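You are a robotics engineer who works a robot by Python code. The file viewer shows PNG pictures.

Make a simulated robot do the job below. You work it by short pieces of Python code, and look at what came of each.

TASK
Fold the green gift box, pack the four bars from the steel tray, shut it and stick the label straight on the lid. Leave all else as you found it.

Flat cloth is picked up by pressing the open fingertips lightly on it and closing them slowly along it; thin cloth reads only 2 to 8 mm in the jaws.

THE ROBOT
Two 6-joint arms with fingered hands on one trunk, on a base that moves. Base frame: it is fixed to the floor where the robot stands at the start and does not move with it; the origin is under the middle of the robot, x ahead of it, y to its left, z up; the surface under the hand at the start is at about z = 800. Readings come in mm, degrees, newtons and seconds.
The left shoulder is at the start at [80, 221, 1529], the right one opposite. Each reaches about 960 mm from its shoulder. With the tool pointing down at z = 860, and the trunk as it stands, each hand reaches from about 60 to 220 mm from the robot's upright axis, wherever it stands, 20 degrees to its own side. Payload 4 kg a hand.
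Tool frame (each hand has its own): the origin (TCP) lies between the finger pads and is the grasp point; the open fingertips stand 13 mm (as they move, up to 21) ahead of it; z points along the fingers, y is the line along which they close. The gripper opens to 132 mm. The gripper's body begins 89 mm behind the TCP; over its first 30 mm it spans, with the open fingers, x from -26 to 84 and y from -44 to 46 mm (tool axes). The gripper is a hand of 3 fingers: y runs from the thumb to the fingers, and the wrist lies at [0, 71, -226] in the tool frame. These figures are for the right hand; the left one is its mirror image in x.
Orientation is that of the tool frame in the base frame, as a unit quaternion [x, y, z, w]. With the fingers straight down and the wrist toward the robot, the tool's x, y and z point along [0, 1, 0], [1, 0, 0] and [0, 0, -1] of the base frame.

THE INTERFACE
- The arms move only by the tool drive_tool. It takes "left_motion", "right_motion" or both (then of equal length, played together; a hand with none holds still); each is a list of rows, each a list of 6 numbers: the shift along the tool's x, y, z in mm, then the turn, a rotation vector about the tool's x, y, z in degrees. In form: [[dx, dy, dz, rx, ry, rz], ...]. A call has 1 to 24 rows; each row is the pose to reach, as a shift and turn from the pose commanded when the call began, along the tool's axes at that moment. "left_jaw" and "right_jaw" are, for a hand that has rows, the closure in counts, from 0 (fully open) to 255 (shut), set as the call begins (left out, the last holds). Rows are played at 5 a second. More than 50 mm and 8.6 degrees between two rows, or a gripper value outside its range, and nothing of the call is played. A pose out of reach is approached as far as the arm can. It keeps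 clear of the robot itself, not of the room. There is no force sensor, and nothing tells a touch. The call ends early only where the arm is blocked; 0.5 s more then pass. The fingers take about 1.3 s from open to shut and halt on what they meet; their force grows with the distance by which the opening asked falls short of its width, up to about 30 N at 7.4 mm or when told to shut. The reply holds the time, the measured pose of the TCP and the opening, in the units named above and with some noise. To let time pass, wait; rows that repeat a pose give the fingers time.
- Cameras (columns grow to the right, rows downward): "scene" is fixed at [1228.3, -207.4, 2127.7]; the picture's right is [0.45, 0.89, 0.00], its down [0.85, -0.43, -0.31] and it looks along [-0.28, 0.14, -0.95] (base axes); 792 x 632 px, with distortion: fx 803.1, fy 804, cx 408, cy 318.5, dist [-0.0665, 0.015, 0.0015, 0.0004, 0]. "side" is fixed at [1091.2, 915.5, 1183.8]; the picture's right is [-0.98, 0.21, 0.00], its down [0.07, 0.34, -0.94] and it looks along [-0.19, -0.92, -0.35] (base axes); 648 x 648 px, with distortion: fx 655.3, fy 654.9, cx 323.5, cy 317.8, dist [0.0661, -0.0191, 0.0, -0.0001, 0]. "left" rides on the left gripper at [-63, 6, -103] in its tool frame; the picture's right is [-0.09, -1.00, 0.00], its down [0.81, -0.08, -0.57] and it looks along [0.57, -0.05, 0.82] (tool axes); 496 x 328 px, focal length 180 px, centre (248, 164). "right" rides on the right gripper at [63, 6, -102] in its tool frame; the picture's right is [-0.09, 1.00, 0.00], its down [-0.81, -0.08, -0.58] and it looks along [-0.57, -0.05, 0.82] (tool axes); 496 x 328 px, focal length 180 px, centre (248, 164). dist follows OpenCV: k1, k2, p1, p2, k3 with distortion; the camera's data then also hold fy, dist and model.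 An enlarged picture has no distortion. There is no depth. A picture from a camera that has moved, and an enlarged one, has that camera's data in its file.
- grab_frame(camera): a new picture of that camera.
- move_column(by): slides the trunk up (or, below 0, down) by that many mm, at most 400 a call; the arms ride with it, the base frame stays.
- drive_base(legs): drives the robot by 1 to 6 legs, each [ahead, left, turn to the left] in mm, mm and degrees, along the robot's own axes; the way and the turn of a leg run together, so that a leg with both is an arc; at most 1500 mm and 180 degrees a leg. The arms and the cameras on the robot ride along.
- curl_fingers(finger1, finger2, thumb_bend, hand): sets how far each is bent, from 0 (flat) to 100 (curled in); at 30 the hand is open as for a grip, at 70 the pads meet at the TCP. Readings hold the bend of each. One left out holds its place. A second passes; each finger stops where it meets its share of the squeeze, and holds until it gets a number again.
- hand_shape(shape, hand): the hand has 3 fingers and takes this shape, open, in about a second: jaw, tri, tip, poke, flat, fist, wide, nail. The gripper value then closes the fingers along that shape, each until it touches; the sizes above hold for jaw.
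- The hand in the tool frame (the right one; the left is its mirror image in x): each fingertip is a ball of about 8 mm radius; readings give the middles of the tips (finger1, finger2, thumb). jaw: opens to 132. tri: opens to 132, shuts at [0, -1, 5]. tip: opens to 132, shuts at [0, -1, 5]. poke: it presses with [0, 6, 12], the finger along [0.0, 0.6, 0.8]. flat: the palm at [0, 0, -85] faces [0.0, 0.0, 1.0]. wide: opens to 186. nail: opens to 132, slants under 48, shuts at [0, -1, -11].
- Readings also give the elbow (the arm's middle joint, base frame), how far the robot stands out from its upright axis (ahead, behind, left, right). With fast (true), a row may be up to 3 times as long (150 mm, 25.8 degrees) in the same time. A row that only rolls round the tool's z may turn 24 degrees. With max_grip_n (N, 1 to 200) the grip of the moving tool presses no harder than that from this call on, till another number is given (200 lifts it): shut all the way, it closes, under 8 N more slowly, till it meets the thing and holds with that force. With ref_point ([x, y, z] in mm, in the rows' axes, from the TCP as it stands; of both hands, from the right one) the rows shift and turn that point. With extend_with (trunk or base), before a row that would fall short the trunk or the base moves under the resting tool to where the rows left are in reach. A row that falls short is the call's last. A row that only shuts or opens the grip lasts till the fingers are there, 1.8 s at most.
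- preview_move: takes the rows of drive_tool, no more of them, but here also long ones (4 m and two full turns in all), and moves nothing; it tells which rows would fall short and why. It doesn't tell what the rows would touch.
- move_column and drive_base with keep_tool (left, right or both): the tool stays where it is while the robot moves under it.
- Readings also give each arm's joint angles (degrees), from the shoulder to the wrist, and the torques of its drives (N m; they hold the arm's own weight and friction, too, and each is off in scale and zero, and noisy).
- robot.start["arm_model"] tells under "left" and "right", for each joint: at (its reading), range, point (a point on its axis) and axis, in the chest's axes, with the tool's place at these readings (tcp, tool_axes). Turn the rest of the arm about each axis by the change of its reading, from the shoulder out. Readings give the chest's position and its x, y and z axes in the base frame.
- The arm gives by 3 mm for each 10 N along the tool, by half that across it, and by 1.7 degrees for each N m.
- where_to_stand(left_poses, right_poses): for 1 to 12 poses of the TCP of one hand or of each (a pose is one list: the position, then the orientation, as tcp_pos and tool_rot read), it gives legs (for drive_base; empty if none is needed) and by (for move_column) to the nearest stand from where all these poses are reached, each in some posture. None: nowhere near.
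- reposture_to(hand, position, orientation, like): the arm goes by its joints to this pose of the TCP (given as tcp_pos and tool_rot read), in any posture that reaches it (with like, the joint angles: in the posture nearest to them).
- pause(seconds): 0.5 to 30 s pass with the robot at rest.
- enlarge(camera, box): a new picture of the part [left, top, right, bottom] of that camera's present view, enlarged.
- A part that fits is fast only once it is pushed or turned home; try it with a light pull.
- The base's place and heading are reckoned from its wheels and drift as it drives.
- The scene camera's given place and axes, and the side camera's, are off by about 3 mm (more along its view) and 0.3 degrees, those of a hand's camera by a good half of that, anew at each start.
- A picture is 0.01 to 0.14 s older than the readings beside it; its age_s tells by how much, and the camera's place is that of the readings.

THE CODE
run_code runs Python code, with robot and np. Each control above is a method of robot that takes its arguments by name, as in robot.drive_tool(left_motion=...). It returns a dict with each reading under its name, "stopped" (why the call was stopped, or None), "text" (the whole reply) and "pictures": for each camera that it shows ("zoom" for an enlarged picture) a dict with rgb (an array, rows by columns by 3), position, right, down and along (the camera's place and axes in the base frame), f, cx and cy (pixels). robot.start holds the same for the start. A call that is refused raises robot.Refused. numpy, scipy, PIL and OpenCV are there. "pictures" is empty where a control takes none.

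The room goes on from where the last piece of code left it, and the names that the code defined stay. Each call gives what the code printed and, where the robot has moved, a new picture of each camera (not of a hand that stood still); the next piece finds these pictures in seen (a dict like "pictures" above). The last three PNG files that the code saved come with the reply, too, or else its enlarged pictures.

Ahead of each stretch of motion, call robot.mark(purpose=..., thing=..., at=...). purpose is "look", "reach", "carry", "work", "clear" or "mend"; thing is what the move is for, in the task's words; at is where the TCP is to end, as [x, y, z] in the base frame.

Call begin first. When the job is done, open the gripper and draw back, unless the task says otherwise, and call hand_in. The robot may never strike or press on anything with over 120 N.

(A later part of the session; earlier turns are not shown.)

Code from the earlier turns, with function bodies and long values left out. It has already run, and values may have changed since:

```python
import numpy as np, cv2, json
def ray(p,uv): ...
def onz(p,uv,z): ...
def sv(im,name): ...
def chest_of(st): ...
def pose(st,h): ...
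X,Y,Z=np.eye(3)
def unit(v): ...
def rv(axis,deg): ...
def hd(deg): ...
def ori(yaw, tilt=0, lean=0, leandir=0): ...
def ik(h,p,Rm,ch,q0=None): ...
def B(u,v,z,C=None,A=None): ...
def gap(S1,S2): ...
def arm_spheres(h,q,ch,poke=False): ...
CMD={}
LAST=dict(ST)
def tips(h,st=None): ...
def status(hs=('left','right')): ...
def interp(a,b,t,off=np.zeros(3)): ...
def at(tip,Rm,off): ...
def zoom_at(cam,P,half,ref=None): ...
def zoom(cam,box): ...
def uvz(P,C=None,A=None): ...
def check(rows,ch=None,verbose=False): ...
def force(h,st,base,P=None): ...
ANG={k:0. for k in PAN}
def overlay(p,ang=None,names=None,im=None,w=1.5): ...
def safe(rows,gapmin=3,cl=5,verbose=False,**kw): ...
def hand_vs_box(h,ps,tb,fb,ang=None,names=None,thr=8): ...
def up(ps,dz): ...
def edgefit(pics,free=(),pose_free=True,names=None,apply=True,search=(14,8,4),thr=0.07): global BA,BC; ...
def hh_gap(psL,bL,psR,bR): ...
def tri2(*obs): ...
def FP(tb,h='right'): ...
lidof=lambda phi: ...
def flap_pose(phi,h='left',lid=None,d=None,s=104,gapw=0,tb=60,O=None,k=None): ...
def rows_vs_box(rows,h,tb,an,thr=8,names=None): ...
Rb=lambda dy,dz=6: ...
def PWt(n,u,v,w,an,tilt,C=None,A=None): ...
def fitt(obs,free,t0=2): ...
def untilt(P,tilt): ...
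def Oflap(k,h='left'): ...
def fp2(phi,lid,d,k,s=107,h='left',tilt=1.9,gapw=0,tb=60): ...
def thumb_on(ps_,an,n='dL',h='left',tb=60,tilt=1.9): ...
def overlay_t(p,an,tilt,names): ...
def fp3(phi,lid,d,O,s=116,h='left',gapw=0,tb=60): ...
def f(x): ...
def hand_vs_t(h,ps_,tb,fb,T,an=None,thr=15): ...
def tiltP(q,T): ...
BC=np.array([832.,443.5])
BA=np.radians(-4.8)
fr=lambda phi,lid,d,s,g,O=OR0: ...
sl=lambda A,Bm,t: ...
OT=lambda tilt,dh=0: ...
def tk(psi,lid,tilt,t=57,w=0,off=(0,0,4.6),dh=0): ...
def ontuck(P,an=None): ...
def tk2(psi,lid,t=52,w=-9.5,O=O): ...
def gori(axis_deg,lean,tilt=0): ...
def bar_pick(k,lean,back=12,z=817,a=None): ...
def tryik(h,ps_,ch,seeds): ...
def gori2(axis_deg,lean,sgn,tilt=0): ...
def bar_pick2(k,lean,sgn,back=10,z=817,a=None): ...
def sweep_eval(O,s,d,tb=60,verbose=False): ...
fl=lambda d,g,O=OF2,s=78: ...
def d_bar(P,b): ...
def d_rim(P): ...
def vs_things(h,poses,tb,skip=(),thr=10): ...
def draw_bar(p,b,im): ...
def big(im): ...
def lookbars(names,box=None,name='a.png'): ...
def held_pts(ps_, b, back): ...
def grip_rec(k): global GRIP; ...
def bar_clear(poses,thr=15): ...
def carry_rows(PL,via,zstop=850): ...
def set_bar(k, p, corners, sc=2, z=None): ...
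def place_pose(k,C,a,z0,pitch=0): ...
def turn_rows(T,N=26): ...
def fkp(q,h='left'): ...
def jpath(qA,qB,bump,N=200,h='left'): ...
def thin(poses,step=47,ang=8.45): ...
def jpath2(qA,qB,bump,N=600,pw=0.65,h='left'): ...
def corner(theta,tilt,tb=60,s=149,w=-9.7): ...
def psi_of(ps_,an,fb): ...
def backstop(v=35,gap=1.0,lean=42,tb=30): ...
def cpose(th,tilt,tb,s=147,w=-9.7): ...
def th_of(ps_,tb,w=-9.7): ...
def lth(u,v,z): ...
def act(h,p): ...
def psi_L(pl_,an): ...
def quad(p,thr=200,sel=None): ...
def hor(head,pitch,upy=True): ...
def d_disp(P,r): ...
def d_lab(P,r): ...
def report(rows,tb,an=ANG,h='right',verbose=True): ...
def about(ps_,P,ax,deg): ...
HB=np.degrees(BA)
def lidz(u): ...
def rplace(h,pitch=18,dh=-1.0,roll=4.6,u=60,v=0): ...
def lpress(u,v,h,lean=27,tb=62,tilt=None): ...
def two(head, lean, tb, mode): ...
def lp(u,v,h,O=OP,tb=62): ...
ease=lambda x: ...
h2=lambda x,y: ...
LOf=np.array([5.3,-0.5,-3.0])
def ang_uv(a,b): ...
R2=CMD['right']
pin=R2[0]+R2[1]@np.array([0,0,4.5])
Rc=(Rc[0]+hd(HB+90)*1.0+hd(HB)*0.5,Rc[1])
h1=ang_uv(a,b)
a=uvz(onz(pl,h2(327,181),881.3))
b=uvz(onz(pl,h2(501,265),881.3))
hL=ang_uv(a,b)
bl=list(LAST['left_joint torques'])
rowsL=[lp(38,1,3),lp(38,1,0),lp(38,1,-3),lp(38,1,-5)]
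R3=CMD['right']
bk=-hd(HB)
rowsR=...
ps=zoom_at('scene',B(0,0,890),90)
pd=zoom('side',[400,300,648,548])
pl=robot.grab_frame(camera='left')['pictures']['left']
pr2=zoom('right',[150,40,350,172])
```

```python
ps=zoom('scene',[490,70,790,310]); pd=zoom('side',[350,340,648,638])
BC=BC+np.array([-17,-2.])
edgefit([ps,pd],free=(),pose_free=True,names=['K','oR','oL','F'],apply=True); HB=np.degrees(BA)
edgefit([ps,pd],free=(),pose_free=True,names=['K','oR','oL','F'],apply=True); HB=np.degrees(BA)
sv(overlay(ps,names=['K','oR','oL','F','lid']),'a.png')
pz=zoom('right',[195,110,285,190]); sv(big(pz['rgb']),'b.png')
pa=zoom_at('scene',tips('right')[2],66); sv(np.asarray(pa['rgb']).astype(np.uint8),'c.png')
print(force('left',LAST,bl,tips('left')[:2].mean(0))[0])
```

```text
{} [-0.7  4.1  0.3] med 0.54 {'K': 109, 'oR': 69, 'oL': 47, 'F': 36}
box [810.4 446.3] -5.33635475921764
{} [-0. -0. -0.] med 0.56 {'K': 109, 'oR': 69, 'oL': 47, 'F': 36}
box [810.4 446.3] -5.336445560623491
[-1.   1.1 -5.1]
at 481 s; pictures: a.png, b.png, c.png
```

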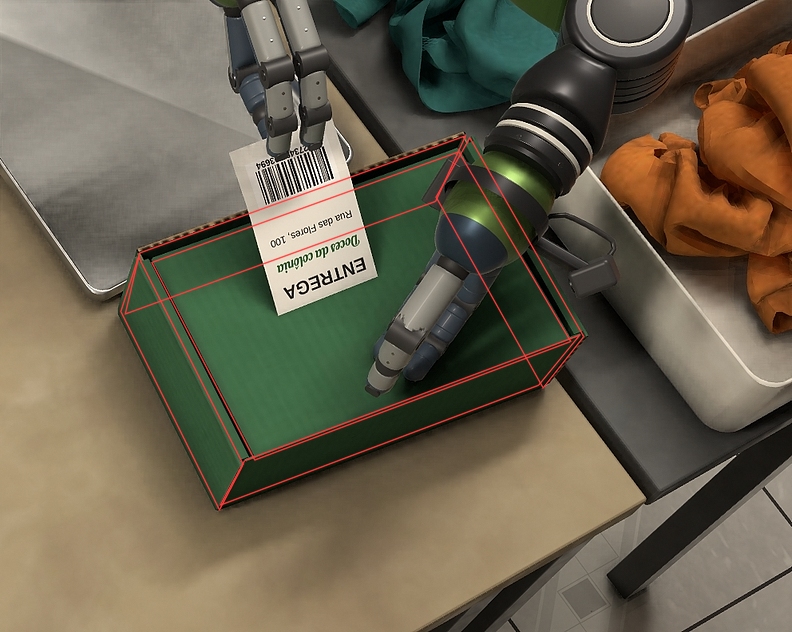

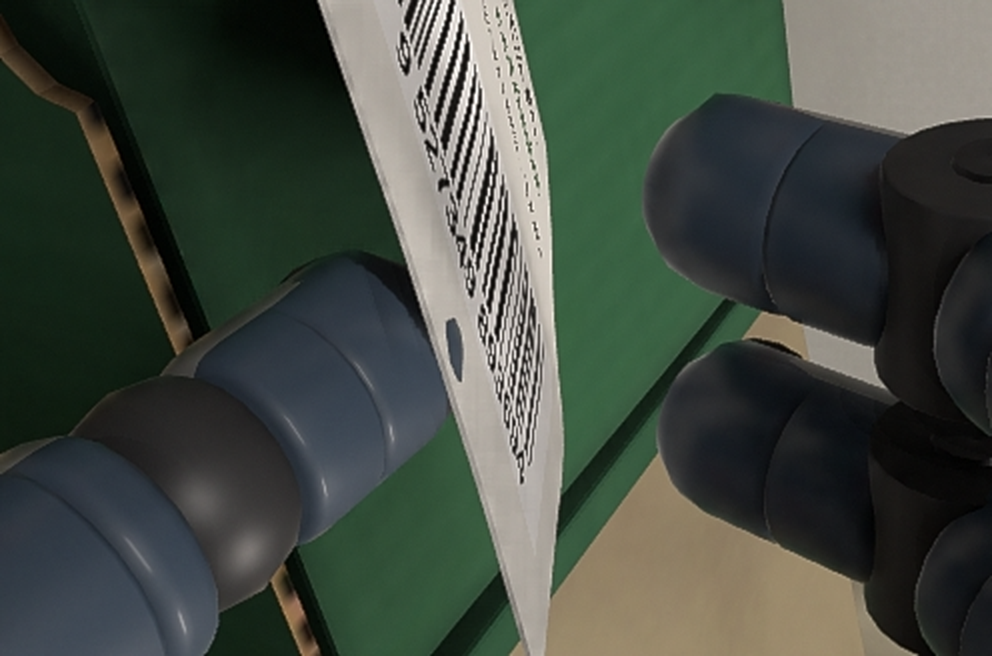

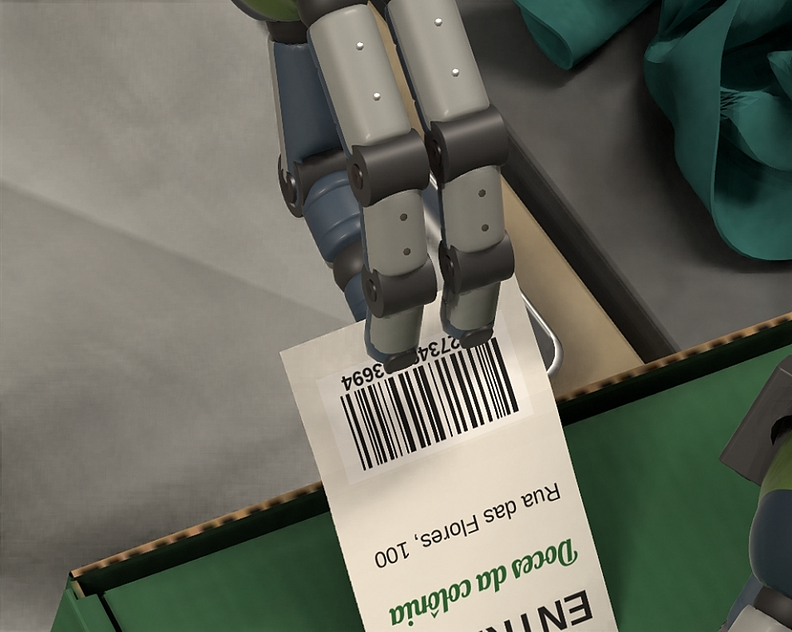

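```python
ps=zoom_at('scene',B(-40,0,900),90); sv(np.asarray(ps['rgb']).astype(np.uint8),'a.png')
pr2=zoom('right',[150,50,350,200]); sv(big(pr2['rgb']),'b.png')
pd=zoom('side',[500,320,648,468]); sv(np.asarray(pd['rgb']).astype(np.uint8),'c.png')
print(np.asarray(pr2['rgb']).shape)
```

```text
(328, 496, 3)
at 481 s; pictures: a.png, b.png, c.png
```

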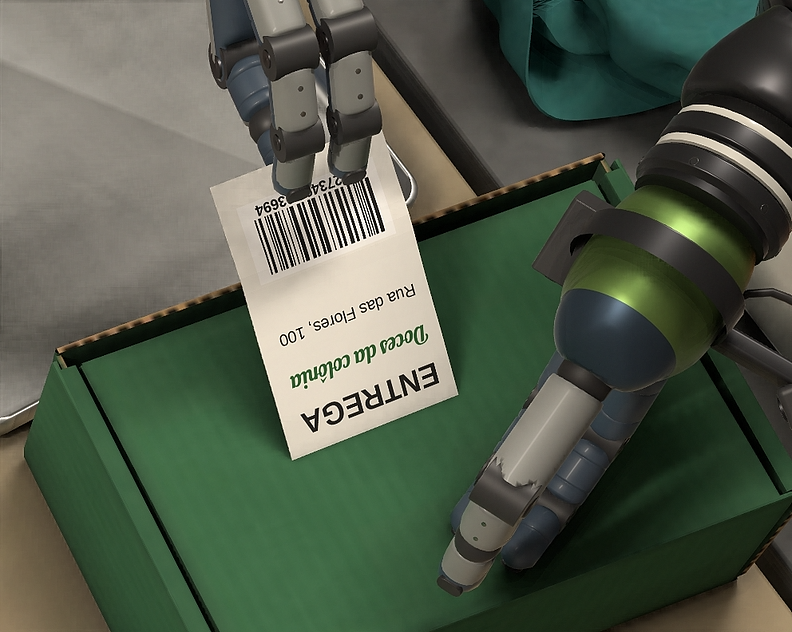

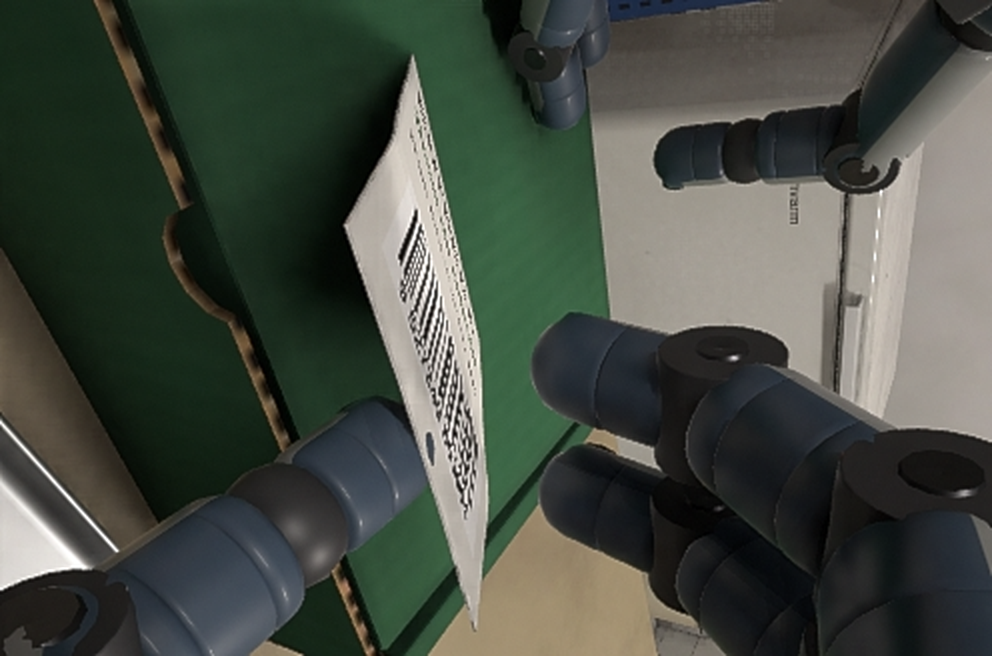

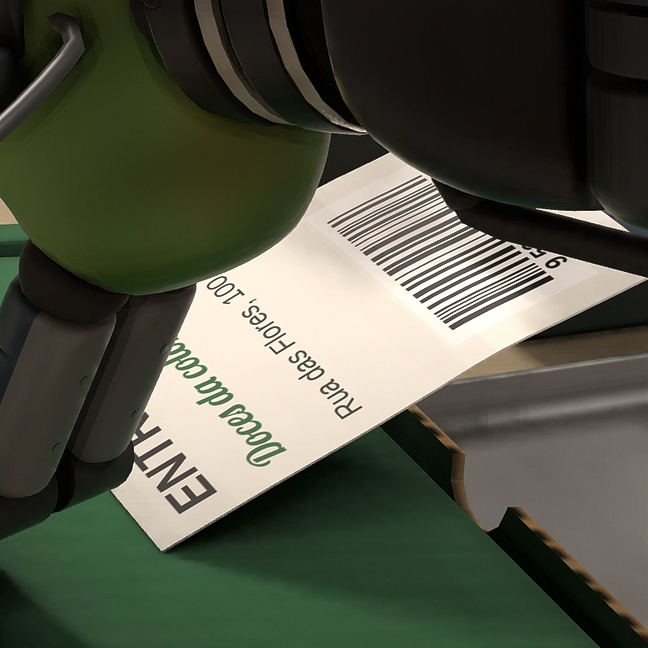

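```python
FL=tri2((ps,(458,395)),(pd,(162,552)),(pr2,h2(413,54))); FR=tri2((ps,(291.5,459.5)),(pr2,h2(481,355)))
NL=tri2((ps,(381,129)),(pr2,h2(344,226))); NR=tri2((ps,(210,186.5)),(pr2,h2(475,631)))
p,Rm=pose(LAST,'right'); Tt=tips('right')[2]
for k,v in (('FL',FL),('FR',FR),('NL',NL),('NR',NR)): print(k,uvz(v[0]).round(1),v[1],'tool',(Rm.T@(v[0]-p)).round(1))
print('thumb',uvz(Tt),LAST['right_fingertips'],LAST['right_bend'])
ex=unit(NL[0]-NR[0]); m=(NL[0]+NR[0])/2; ey=unit((FL[0]+FR[0])/2-m); ey=unit(ey-ex*(ey@ex)); n_=np.cross(ey,ex)
print('thumb centre in label frame (along, across, normal)',(Tt-m)@ey,(Tt-m)@ex,(Tt-m)@n_,'roll',np.degrees(np.arcsin(ex[2])),'slope',np.degrees(np.arcsin(-ey[2])))
o,d=ray(pr2,h2(431,448)); t=((m-o)@n_)/(d@n_); S=o+d*t; print('spot',(S-m)@ey,(S-m)@ex)
```

```text
FL [ -9.2  17.7 879.7] [[-1.9, -0.4], [0.3, 2.7], [1.4, -1.1]] tool [ 41.9 -13.6 110.2]
FR [ -8.2 -60.  880.8] [[-6.4, -1.0], [1.0, -4.3]] tool [-35.3  -5.2 113.1]
NL [-106.5   15.2  933.6] [[-3.9, -0.2], [1.2, -6.2]] tool [ 35.4 -14.7  -0.9]
NR [-106.6  -59.6  936. ] [[-1.3, -0.8], [0.3, -1.7]] tool [-38.9  -6.1   0.5]
thumb [-106.   -19.3  927.2] [[11.4, 15.1, 5.0], [-12.0, 15.5, 4.9], [0.8, -17.0, 4.0]] [66.0, 66.0, 64.0]
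thumb centre in label frame (along, across, normal) 4.169235304020111 3.1927685375399903 -6.323045226306829 roll -1.765305871320307 slope 29.11246881440697
spot 7.391131589529262 -3.0372825461190045
at 481 s; pictures: none, as the robot has not moved
```

```python
ch=chest_of(LAST); ORh=CMD['right'][1]; axv=hd(HB+90)
def rlow(u,h,dp=0,v=0): return at(B(u,v,lidz(u)+h),rv(axv,dp)@ORh,(0,0,4.5))
for RPx,tag in ((rlow(-44,36),'R p30 h36'),(rlow(-45,26,12),'R p42 h26')):
    q,e=ik('right',*RPx,ch,LAST['right_joint angles']); SR=arm_spheres('right',q,ch); print(tag,q.round(),hand_vs_box('right',RPx,71,71,ANG,thr=20,names=['lid','F']))
    for head,tilt in ((115,-35),(100,-35),(100,-45),(90,-40),(110,-45)):
        O=ori(head,tilt,2,head-90); line=f'  {head} {tilt}'
        for u in (42,22,2,-12):
            P=act('left',lp(u,0,0,O)); ql,el=ik('left',*P,ch,LAST['left_joint angles'])
            line+=f' | u{u} e{el:.0f} j4 {ql[3]:.0f} hh {hh_gap(P,(62,62),RPx,(71,71))} g {gap(arm_spheres("left",ql,ch),SR)}'
        print(line,hand_vs_box('left',P,62,62,ANG,thr=5))
```

```text
R p30 h36 [-35.  34.   0.  76. -12. -94.  44.] {'thumb/lid': 18, 'thumb/F': 13}
  115 -35 | u42 e0 j4 48 hh 29 g 33 | u22 e0 j4 56 hh 14 g 26 | u2 e0 j4 63 hh 5 g 12 | u-12 e0 j4 68 hh 1 g 5 {'fing/lid': 1}
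  100 -35 | u42 e4 j4 12 hh 42 g 37 | u22 e0 j4 33 hh 27 g 34 | u2 e0 j4 46 hh 13 g 23 | u-12 e0 j4 52 hh 6 g 12 {'fing/lid': 1}
  100 -45 | u42 e11 j4 12 hh 46 g 46 | u22 e0 j4 20 hh 31 g 41 | u2 e0 j4 39 hh 17 g 27 | u-12 e0 j4 46 hh 11 g 18 {'fing/lid': 1}
  90 -40 | u42 e27 j4 12 hh 53 g 42 | u22 e15 j4 12 hh 36 g 35 | u2 e3 j4 12 hh 20 g 29 | u-12 e0 j4 29 hh 12 g 21 {'fing/lid': 1}
  110 -45 | u42 e0 j4 36 hh 32 g 47 | u22 e0 j4 47 hh 20 g 32 | u2 e0 j4 55 hh 12 g 18 | u-12 e0 j4 60 hh 8 g 10 {'fing/lid': 1}
R p42 h26 [ -33.   40.    0.   69.   -4. -102.   43.] {'thumb/lid': 14, 'thumb/F': 13}
  115 -35 | u42 e0 j4 48 hh 25 g 33 | u22 e0 j4 56 hh 15 g 19 | u2 e0 j4 63 hh 0 g 8 | u-12 e0 j4 68 hh -5 g 2 {'fing/lid': 1}
  100 -35 | u42 e4 j4 12 hh 37 g 43 | u22 e0 j4 33 hh 26 g 32 | u2 e0 j4 46 hh 9 g 17 | u-12 e0 j4 52 hh 0 g 8 {'fing/lid': 1}
  100 -45 | u42 e11 j4 12 hh 41 g 41 | u22 e0 j4 20 hh 27 g 34 | u2 e0 j4 39 hh 12 g 21 | u-12 e0 j4 46 hh 2 g 14 {'fing/lid': 1}
  90 -40 | u42 e27 j4 12 hh 50 g 35 | u22 e15 j4 12 hh 32 g 29 | u2 e3 j4 12 hh 14 g 23 | u-12 e0 j4 29 hh 3 g 16 {'fing/lid': 1}
  110 -45 | u42 e0 j4 36 hh 28 g 40 | u22 e0 j4 47 hh 20 g 26 | u2 e0 j4 55 hh 6 g 14 | u-12 e0 j4 60 hh 1 g 8 {'fing/lid': 1}
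at 481 s; pictures: none, as the robot has not moved
```

```python
OP=ori(111,-38,2,21)
def lp(u,v,h,O=None,tb=62):
    O=OP if O is None else O; T=np.array([FP(tb,'left'),FP(tb,'left')*[-1,1,1]])@O.T
    return (B(u,v,lidz(u)+h+10)-T.mean(0)+LOf,O)
L0=CMD['left']
rowsL=[up(L0,8),(lp(54,8,14)[0],sl(L0[1],OP,.4)),(lp(47,28,25)[0],sl(L0[1],OP,.8)),lp(40,52,31),lp(36,70,32)]
R4=CMD['right']; rowsR=[R4]*5
robot.mark(purpose='mend',thing='label',at=R4[0].round().tolist())
r=safe({'left':rowsL,'right':rowsR},right_jaw=255); status()
ps=zoom_at('scene',B(-20,0,900),90); sv(np.asarray(ps['rgb']).astype(np.uint8),'a.png')
pr2=zoom('right',[150,50,350,200]); sv(big(pr2['rgb']),'b.png')
pl=robot.grab_frame(camera='left')['pictures']['left']; sv(big(pl['rgb']),'c.png')
```

```text
rows 5 {'err': 0, 'gap': 37, 'dq': 3, 'stand': 199, 'disp': 99, 'table': 103, 'basket': 90}
l tcp [856.6 501.8 939.5] off [-5.7  2.4  3.3] [-0.1 -0.1  0.2] w 27.0 q [  9  50  44  77 -79  95] {'stand': 496, 'disp': 362, 'table': 133, 'basket': 91}
   tips [[863.1, 519.5, 921.9], [840.6, 510.6, 921.9], [864.1, 482.0, 951.1]] bend [62.0, 61.0, 62.0] tq [-0.18, 15.77, -4.49, 5.4, 1.18, 0.31, -0.08]
r tcp [709.7 435.  943.8] off [-2.9  2.2 -0.6] [0.1 0.  0.4] w 6.5 q [ -37   27   93  -13 -104   43] {'stand': 200, 'disp': 100, 'table': 101, 'basket': 139}
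   tips [[716.9, 445.5, 946.4], [711.9, 422.3, 943.5], [706.1, 437.2, 932.5]] bend [72.0, 72.0, 66.0] tq [0.55, 23.9, 1.75, 4.29, -0.44, 0.65, 0.05]
chest [54.9, 357.0, 1295.7] t 482.6 gap 84
at 483 s; pictures: scene, right, left, side, a.png, b.png, c.png
```

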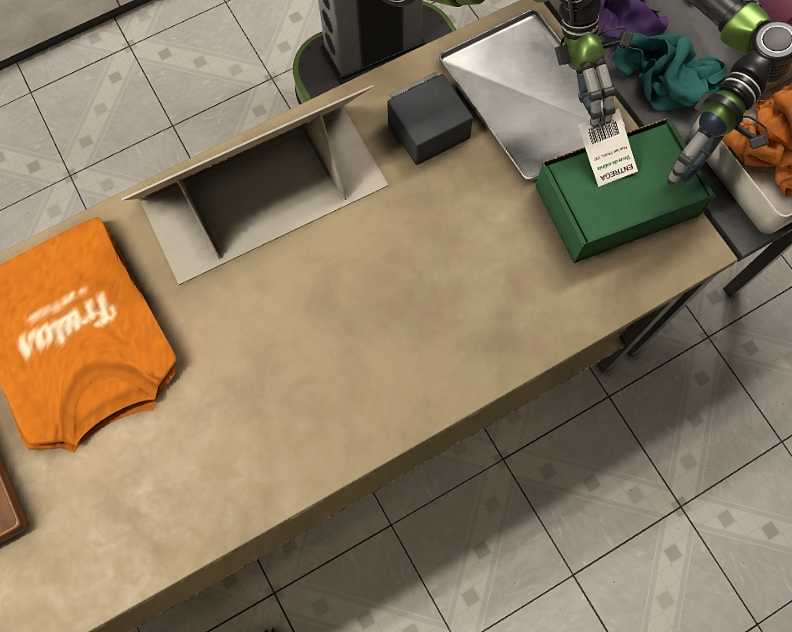

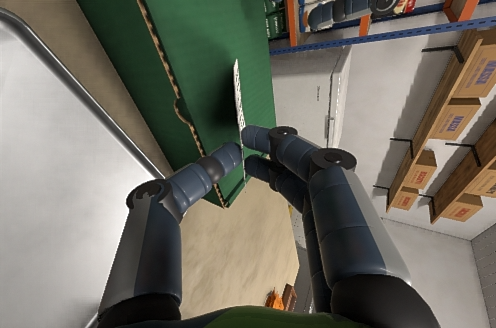

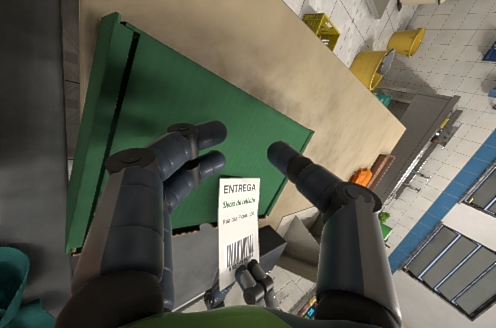

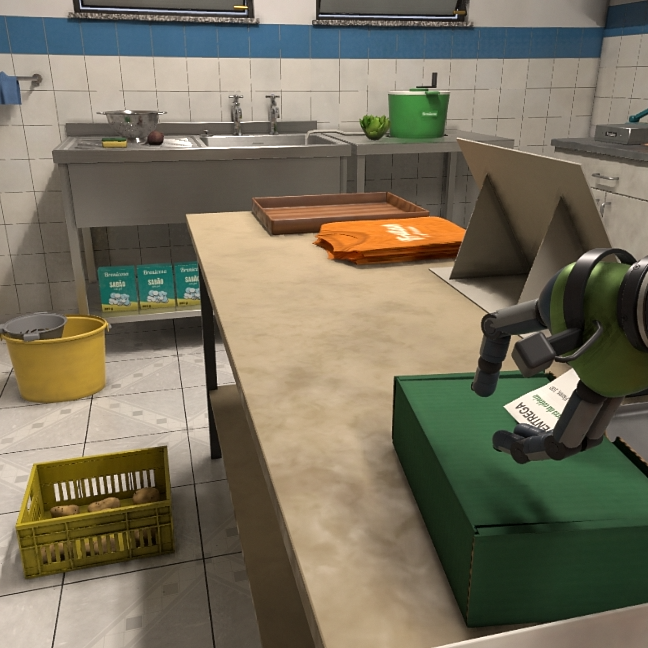

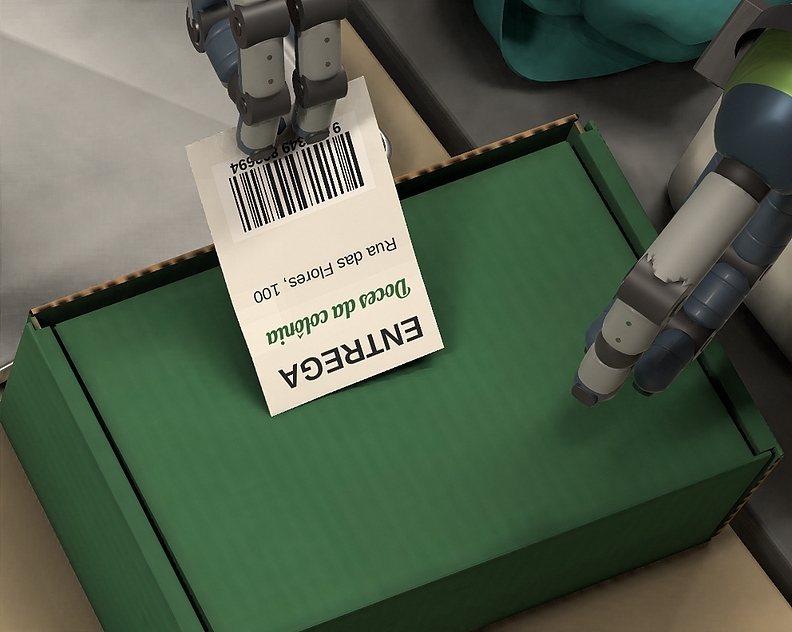

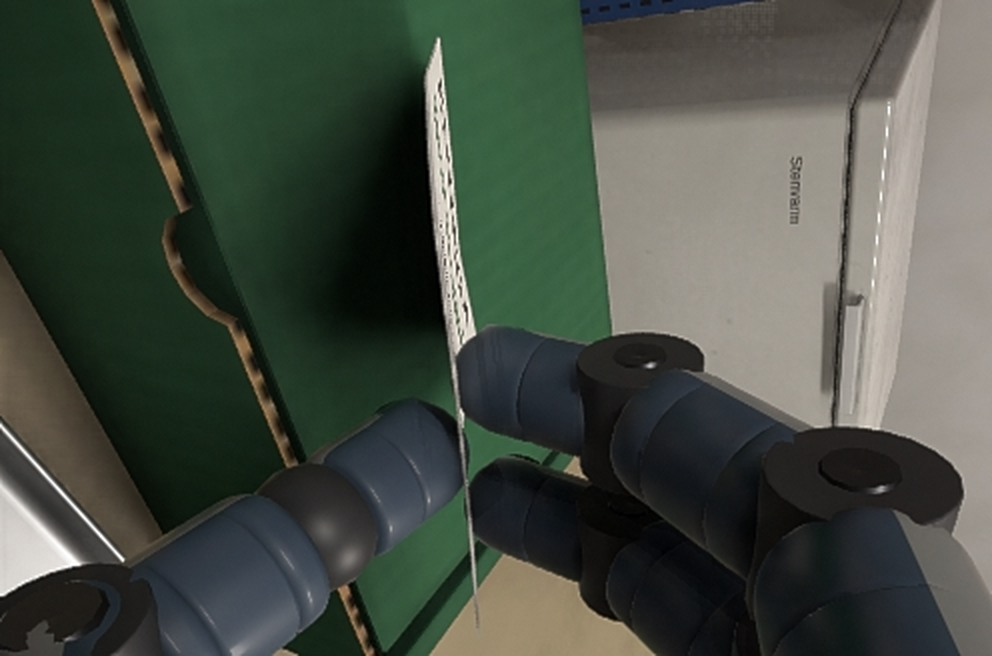

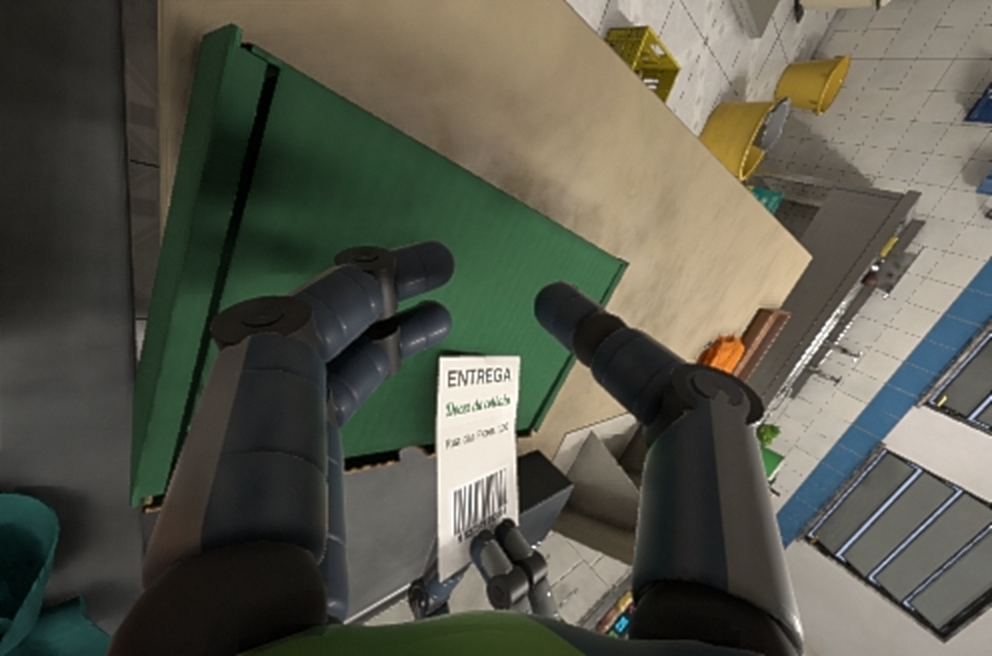

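```python
FL=tri2((ps,(444.5,348)),(pr2,h2(438,37)),(pl,h2(439,355))); FR=tri2((ps,(272,416)),(pl,h2(520,356)))
NL=tri2((ps,(364,75)),(pl,h2(439,581))); NR=tri2((ps,(185.5,146)),(pr2,h2(479,629)))
for k,v in (('FL',FL),('FR',FR),('NL',NL),('NR',NR)): print(k,uvz(v[0]).round(1),v[1])
R4=CMD['right']; pin=R4[0]+R4[1]@np.array([0,0,4.5]); print(uvz(pin))
O5=rv(hd(HB),-4.6)@R4[1]
R5=at(B(-26,0,963),O5,(0,0,4.5)); print(uvz(R5[0]))
rowsR=[(R4[0]+[0,0,9],R4[1]),(R4[0]+hd(HB)*6+[0,0,18],sl(R4[1],O5,.2)),(R4[0]*.65+R5[0]*.35+[0,0,16],sl(R4[1],O5,.5)),(R4[0]*.3+R5[0]*.7+[0,0,8],sl(R4[1],O5,.8)),(R4[0]*.08+R5[0]*.92+[0,0,3],O5),R5]
print([hh_gap(pose(LAST,'left'),(62,62),p,(71,71)) for p in rowsR],[uvz(p[0]).round().tolist() for p in rowsR])
```

```text
FL [ -8.1  21.8 885.5] [[-0.3, -0.7], [-2.6, -2.9], [1.5, -0.1]]
FR [ -8.7 -53.4 878.4] [[-0.0, -0.3], [0.0, -0.1]]
NL [-105.3   17.2  945.4] [[0.3, -1.0], [0.1, -0.4]]
NR [-106.1  -58.9  936.8] [[-0.3, -0.2], [0.0, -0.3]]
[-92.2 -22.7 942.2]
[-29.9   0.4 965.2]
[121, 116, 99, 79, 63, 58] [[-96.0, -23.0, 953.0], [-90.0, -23.0, 962.0], [-73.0, -15.0, 968.0], [-50.0, -6.0, 967.0], [-35.0, -1.0, 967.0], [-30.0, 0.0, 965.0]]
at 483 s; pictures: none, as the robot has not moved
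```

```python
O5=rv(hd(HB),-5.3)@R4[1]
R5=at(B(-21,-2.5,961),O5,(0,0,4.5))
rowsR=[(R4[0]+[0,0,9],R4[1]),(R4[0]+hd(HB)*6+[0,0,18],sl(R4[1],O5,.2)),(R4[0]*.65+R5[0]*.35+[0,0,17],sl(R4[1],O5,.5)),(R4[0]*.3+R5[0]*.7+[0,0,9],sl(R4[1],O5,.8)),(R4[0]*.08+R5[0]*.92+[0,0,4],O5),R5]
robot.mark(purpose='mend',thing='label',at=R5[0].round().tolist())
r=safe({'right':rowsR}); status(('right',))
ps=zoom_at('scene',B(0,0,890),90); sv(np.asarray(ps['rgb']).astype(np.uint8),'a.png')
pd=zoom('side',[400,300,648,548]); sv(np.asarray(pd['rgb']).astype(np.uint8),'b.png')
pl=robot.grab_frame(camera='left')['pictures']['left']; pr=robot.grab_frame(camera='right')['pictures']['right']
sv(np.vstack([big(pl['rgb']),big(pr['rgb'])]),'c.png')
```

```text
rows 6 {'err': 0, 'gap': 67, 'dq': 7, 'stand': 199, 'disp': 98, 'table': 104, 'basket': 142}
r tcp [784.1 449.9 962. ] off [-1.4  3.4 -1.2] [ 0.1 -0.   0.3] w 3.6 q [ -35   40   74  -16 -100   40] {'stand': 206, 'disp': 115, 'table': 141, 'basket': 139}
   tips [[790.8, 461.3, 961.6], [786.2, 437.2, 961.9], [780.4, 451.1, 950.6]] bend [72.0, 73.0, 67.0] tq [0.87, 28.71, 1.82, 4.35, -0.43, 0.7, 0.01]
chest [55.3, 357.2, 1295.7] t 484.6 gap
at 485 s; pictures: scene, right, side, a.png, b.png, c.png
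```

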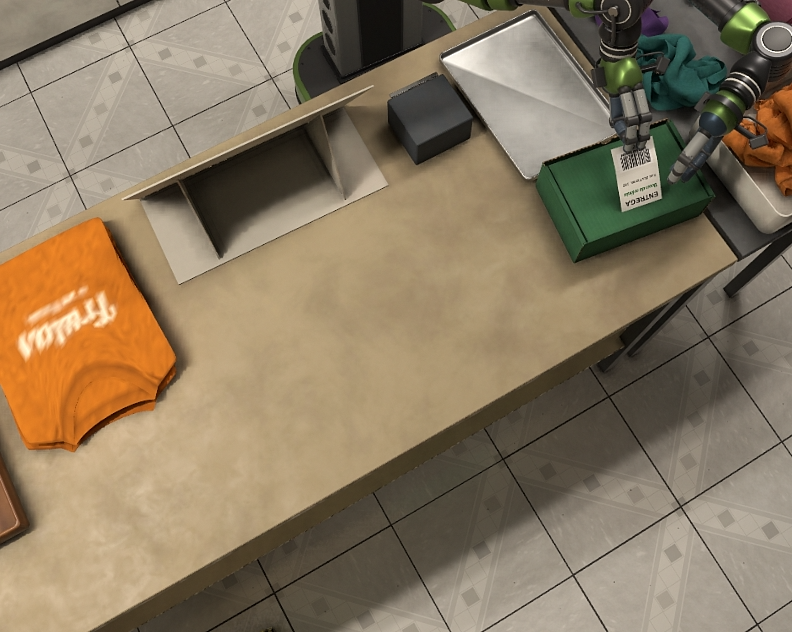

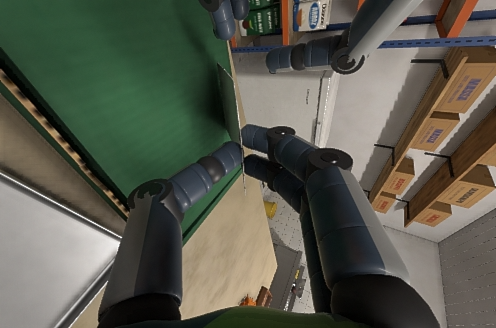

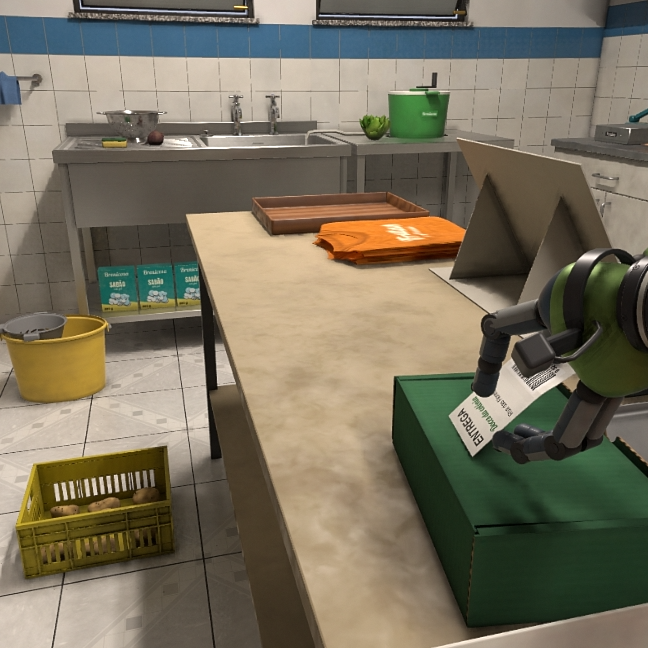

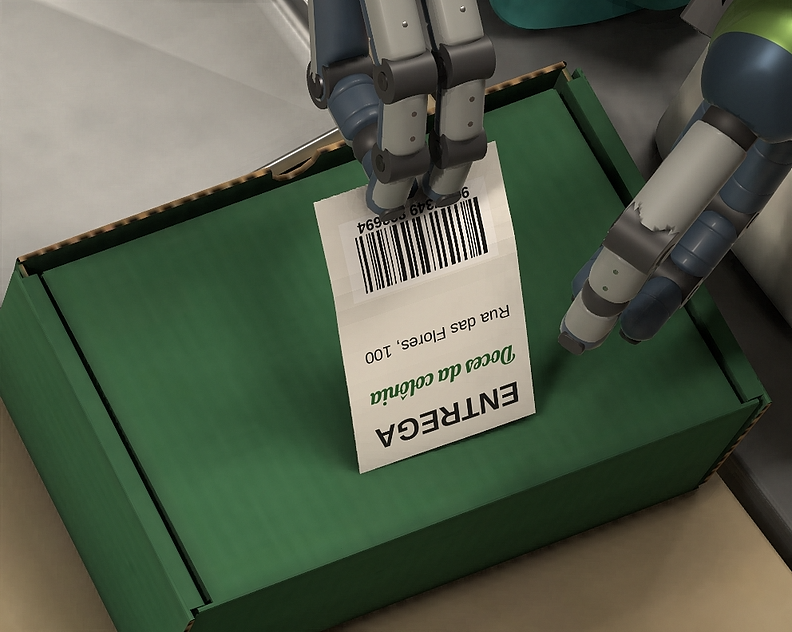

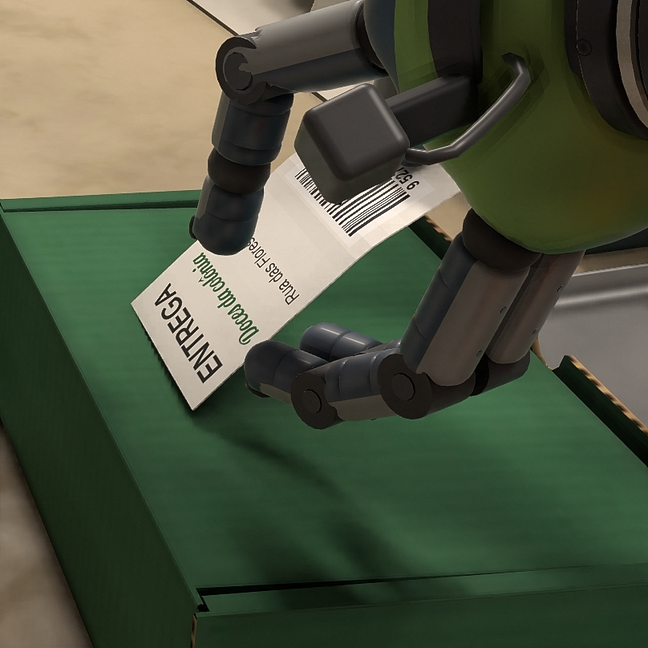

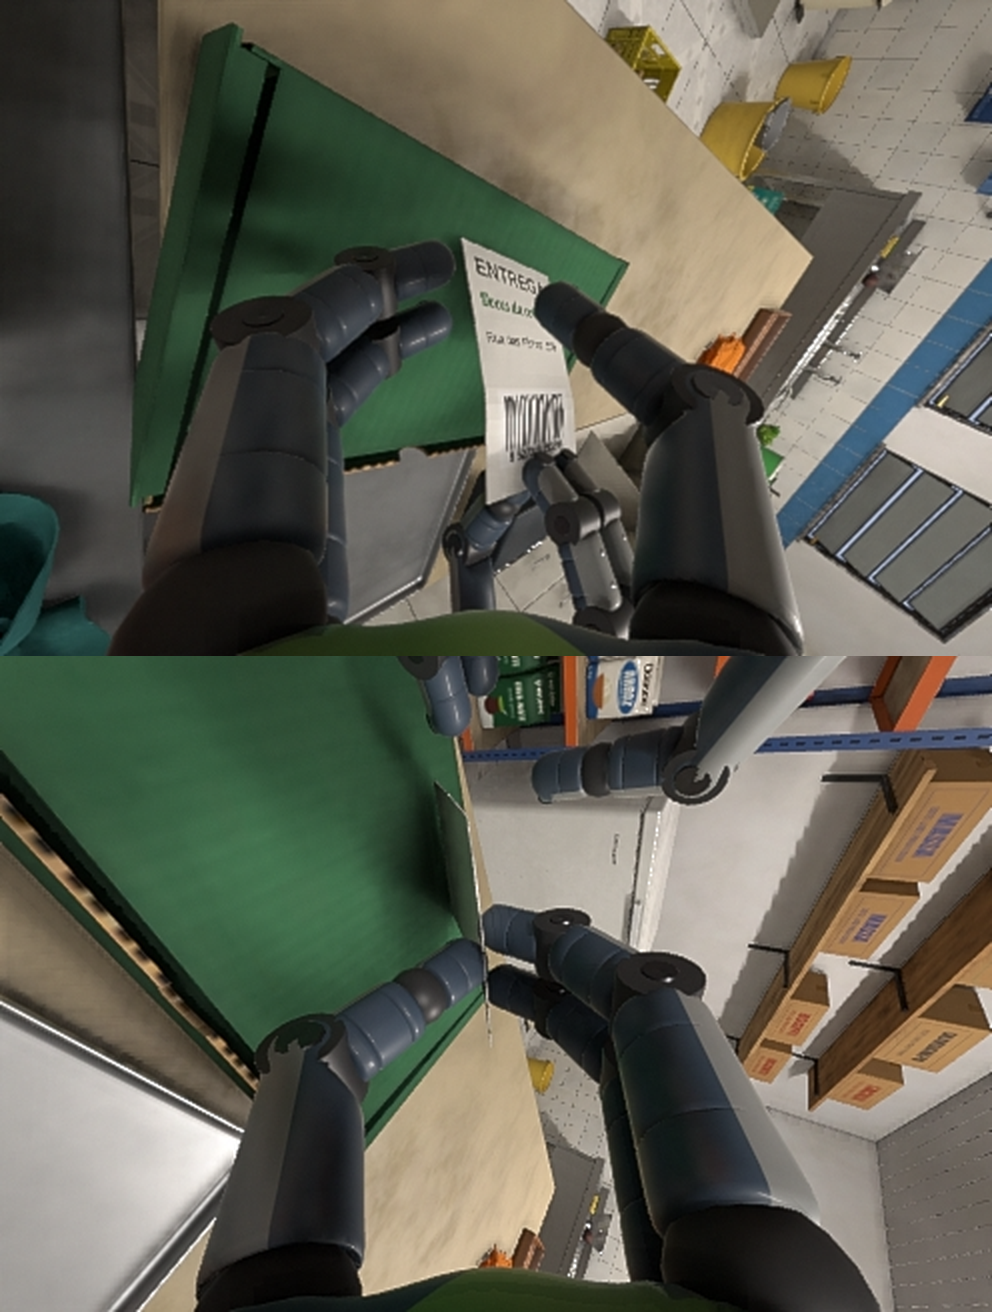

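```python
FL=tri2((ps,(535.5,413)),(pd,(192.5,410)),(pl,h2(461,237))); FR=tri2((ps,(360,473.5)),(pd,(131,304)),(pl,h2(549,276)))
NL=tri2((ps,(495,141)),(pl,h2(487,506)))
for k,v in (('FL',FL),('FR',FR),('NL',NL)): print(k,uvz(v[0]).round(1),v[1])
a=uvz(onz(ps,np.array([535.5,413]),884)); b=uvz(onz(ps,np.array([360,473.5]),884)); print(a,b,ang_uv(a,b))
a=uvz(onz(ps,np.array([495,141.]),NL[0][2])); b=uvz(onz(ps,np.array([314,203.]),NL[0][2])); print(a,b,ang_uv(a,b))
for uv in ((194,610),(763,400),(42,272),(554,90)): print(uv,uvz(onz(ps,np.array(uv,float),881 if uv[1]>300 else 877.5)).round(1))
print(uvz(tips('right')), uvz(CMD['right'][0]))
```

```text
FL [ 53.9  37.5 884.6] [[0.8, -1.1], [1.9, 4.9], [1.9, 0.1]]
FR [ 51.2 -38.8 881.5] [[-0.2, -0.4], [1.3, 1.2], [0.6, -0.3]]
NL [-31.   38.1 960.2] [[0.6, -3.3], [0.4, -1.7]]
[ 54.1  37.3 884. ] [ 52.2 -39.9 884. ] -1.3998671066274044
[-29.8  37.3 960.2] [-31.1 -39.7 960.2] -0.9918028279106732
(194, 610) [  80.3 -125.7  881. ]
(763, 400) [ 81.6 126.5 881. ]
(42, 272) [ -79.3 -117.3  877.5]
(554, 90) [-78.2 116.4 877.5]
[[-21.   13.2 961.6]
 [-23.3 -11.2 961.9]
 [-30.3   2.  950.6]] [-24.9  -2.1 963.2]
at 485 s; pictures: none, as the robot has not moved
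```

```python
R5=CMD['right']; T=tips('right'); PINW=(T[2]+T[:2].mean(0))/2; p,Rm=pose(LAST,'right'); PINT=Rm.T@(PINW-p); offR=p-R5[0]; print(PINT,offR)
def rpin(u,z,dp,dyaw=1.1,v=-0.3,O0=R5[1]):
    O=rv(Z,dyaw)@rv(axv,dp)@O0; return at(B(u,v+2.0,z)-offR,O,PINT)
seq=((-28,951,1),(-34,943,3),(-41,931,6),(-45,919,9),(-45.5,910,12),(-44,904,14))
rowsR=[rpin(u,z,dp,dyaw=1.1*min(1,(i+1)/2)) for i,(u,z,dp) in enumerate(seq)]
rowsL=[lp(37,67,32),lp(38,58,32),lp(39,42,30),lp(39,24,25),lp(38,9,18),lp(37,1,9)]
print([hand_vs_box('right',(p_[0]+offR,p_[1]),67,72,ANG,thr=15,names=['lid','F']) for p_ in rowsR])
print([hh_gap(act('left',a),(62,62),(b[0]+offR,b[1]),(67,72)) for a,b in zip(rowsL,rowsR)])
W=check({'left':rowsL,'right':rowsR},verbose=True)
```

```text
[ 0.5 -4.9  3.1] [-1.4  3.4 -1.2]
[{}, {}, {}, {}, {}, {'thumb/lid': 11, 'thumb/F': 13}]
[57, 57, 50, 41, 32, 24]
 0 | l e 0.0 dq  4 [  8  52  40  77 -78  93] [494, 366, 130, 92] | r e 0.0 dq  1 [ -34   41   73  -15 -100   40] [205, 115, 140, 138] gap 68
 1 | l e 0.0 dq  1 [  7  52  41  77 -77  94] [490, 361, 130, 99] | r e 0.0 dq  1 [ -34   40   73  -14 -101   39] [204, 114, 135, 134] gap 66
 2 | l e 0.0 dq  1 [  6  51  42  77 -76  94] [482, 352, 128, 112] | r e 0.0 dq  2 [ -34   41   72  -12 -103   39] [203, 115, 129, 127] gap 60
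 3 | l e 0.0 dq  2 [  5  50  43  77 -74  95] [470, 339, 123, 116] | r e 0.0 dq  2 [ -34   41   70  -10 -104   40] [202, 117, 122, 120] gap 52
 4 | l e 0.0 dq  1 [  3  50  43  76 -73  95] [457, 327, 116, 111] | r e 0.0 dq  3 [ -33   42   67   -8 -105   39] [202, 121, 119, 115] gap 40
 5 | l e 0.0 dq  1 [  3  49  43  77 -72  94] [450, 318, 107, 103] | r e 0.0 dq  3 [ -33   44   64   -7 -105   39] [201, 126, 116, 113] gap 30
rows 6 {'err': 0, 'gap': 30, 'dq': 4, 'stand': 201, 'disp': 114, 'table': 107, 'basket': 92}
at 485 s; pictures: none, as the robot has not moved
```

```python
robot.mark(purpose='mend',thing='label',at=rowsR[-1][0].round().tolist())
r=safe({'left':rowsL,'right':rowsR}); status(); print(uvz(tips('left')).round(1),uvz(tips('right')).round(1))
def looks():
    global ps,pd,pl,pr2
    ps=zoom_at('scene',B(0,0,890),90); sv(np.asarray(ps['rgb']).astype(np.uint8),'a.png')
    pd=zoom('side',[420,310,648,538]); sv(np.asarray(pd['rgb']).astype(np.uint8),'b.png')
    pl=robot.grab_frame(camera='left')['pictures']['left']; pr2=zoom('right',[130,50,370,209])
    sv(np.vstack([big(pl['rgb']),big(pr2['rgb'])]),'c.png')
looks()
```

```text
rows 6 {'err': 0, 'gap': 30, 'dq': 4, 'stand': 201, 'disp': 114, 'table': 107, 'basket': 92}
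l tcp [853.7 429.9 914.8] off [-3.2 -0.7  1.6] [-0.1 -0.1  0.1] w 27.0 q [  3  48  45  76 -72  95] {'stand': 447, 'disp': 315, 'table': 108, 'basket': 104}
   tips [[860.2, 447.6, 897.2], [837.7, 438.7, 897.2], [861.1, 410.0, 926.3]] bend [62.0, 61.0, 62.0] tq [-0.29, 15.12, -3.81, 4.85, 1.2, 0.43, -0.23]
r tcp [767.1 452.3 911.8] off [-2.1  4.   0.9] [0.1 0.1 0.1] w 3.7 q [ -33   43   65   -7 -105   40] {'stand': 202, 'disp': 125, 'table': 115, 'basket': 110}
   tips [[773.3, 463.8, 910.1], [769.3, 439.7, 910.9], [761.2, 453.0, 902.8]] bend [72.0, 73.0, 67.0] tq [0.79, 31.07, 1.7, 4.15, -0.6, 0.21, 0.14]
chest [55.4, 356.9, 1295.7] t 486.2 gap 27
[[ 49.4   6.  897.2]
 [ 27.8  -5.  897.2]
 [ 53.8 -31.3 926.3]] [[-38.6  14.  910.1]
 [-40.4 -10.4 910.9]
 [-49.6   2.1 902.8]]
at 486 s; pictures: scene, right, left, side, a.png, b.png, c.png
```

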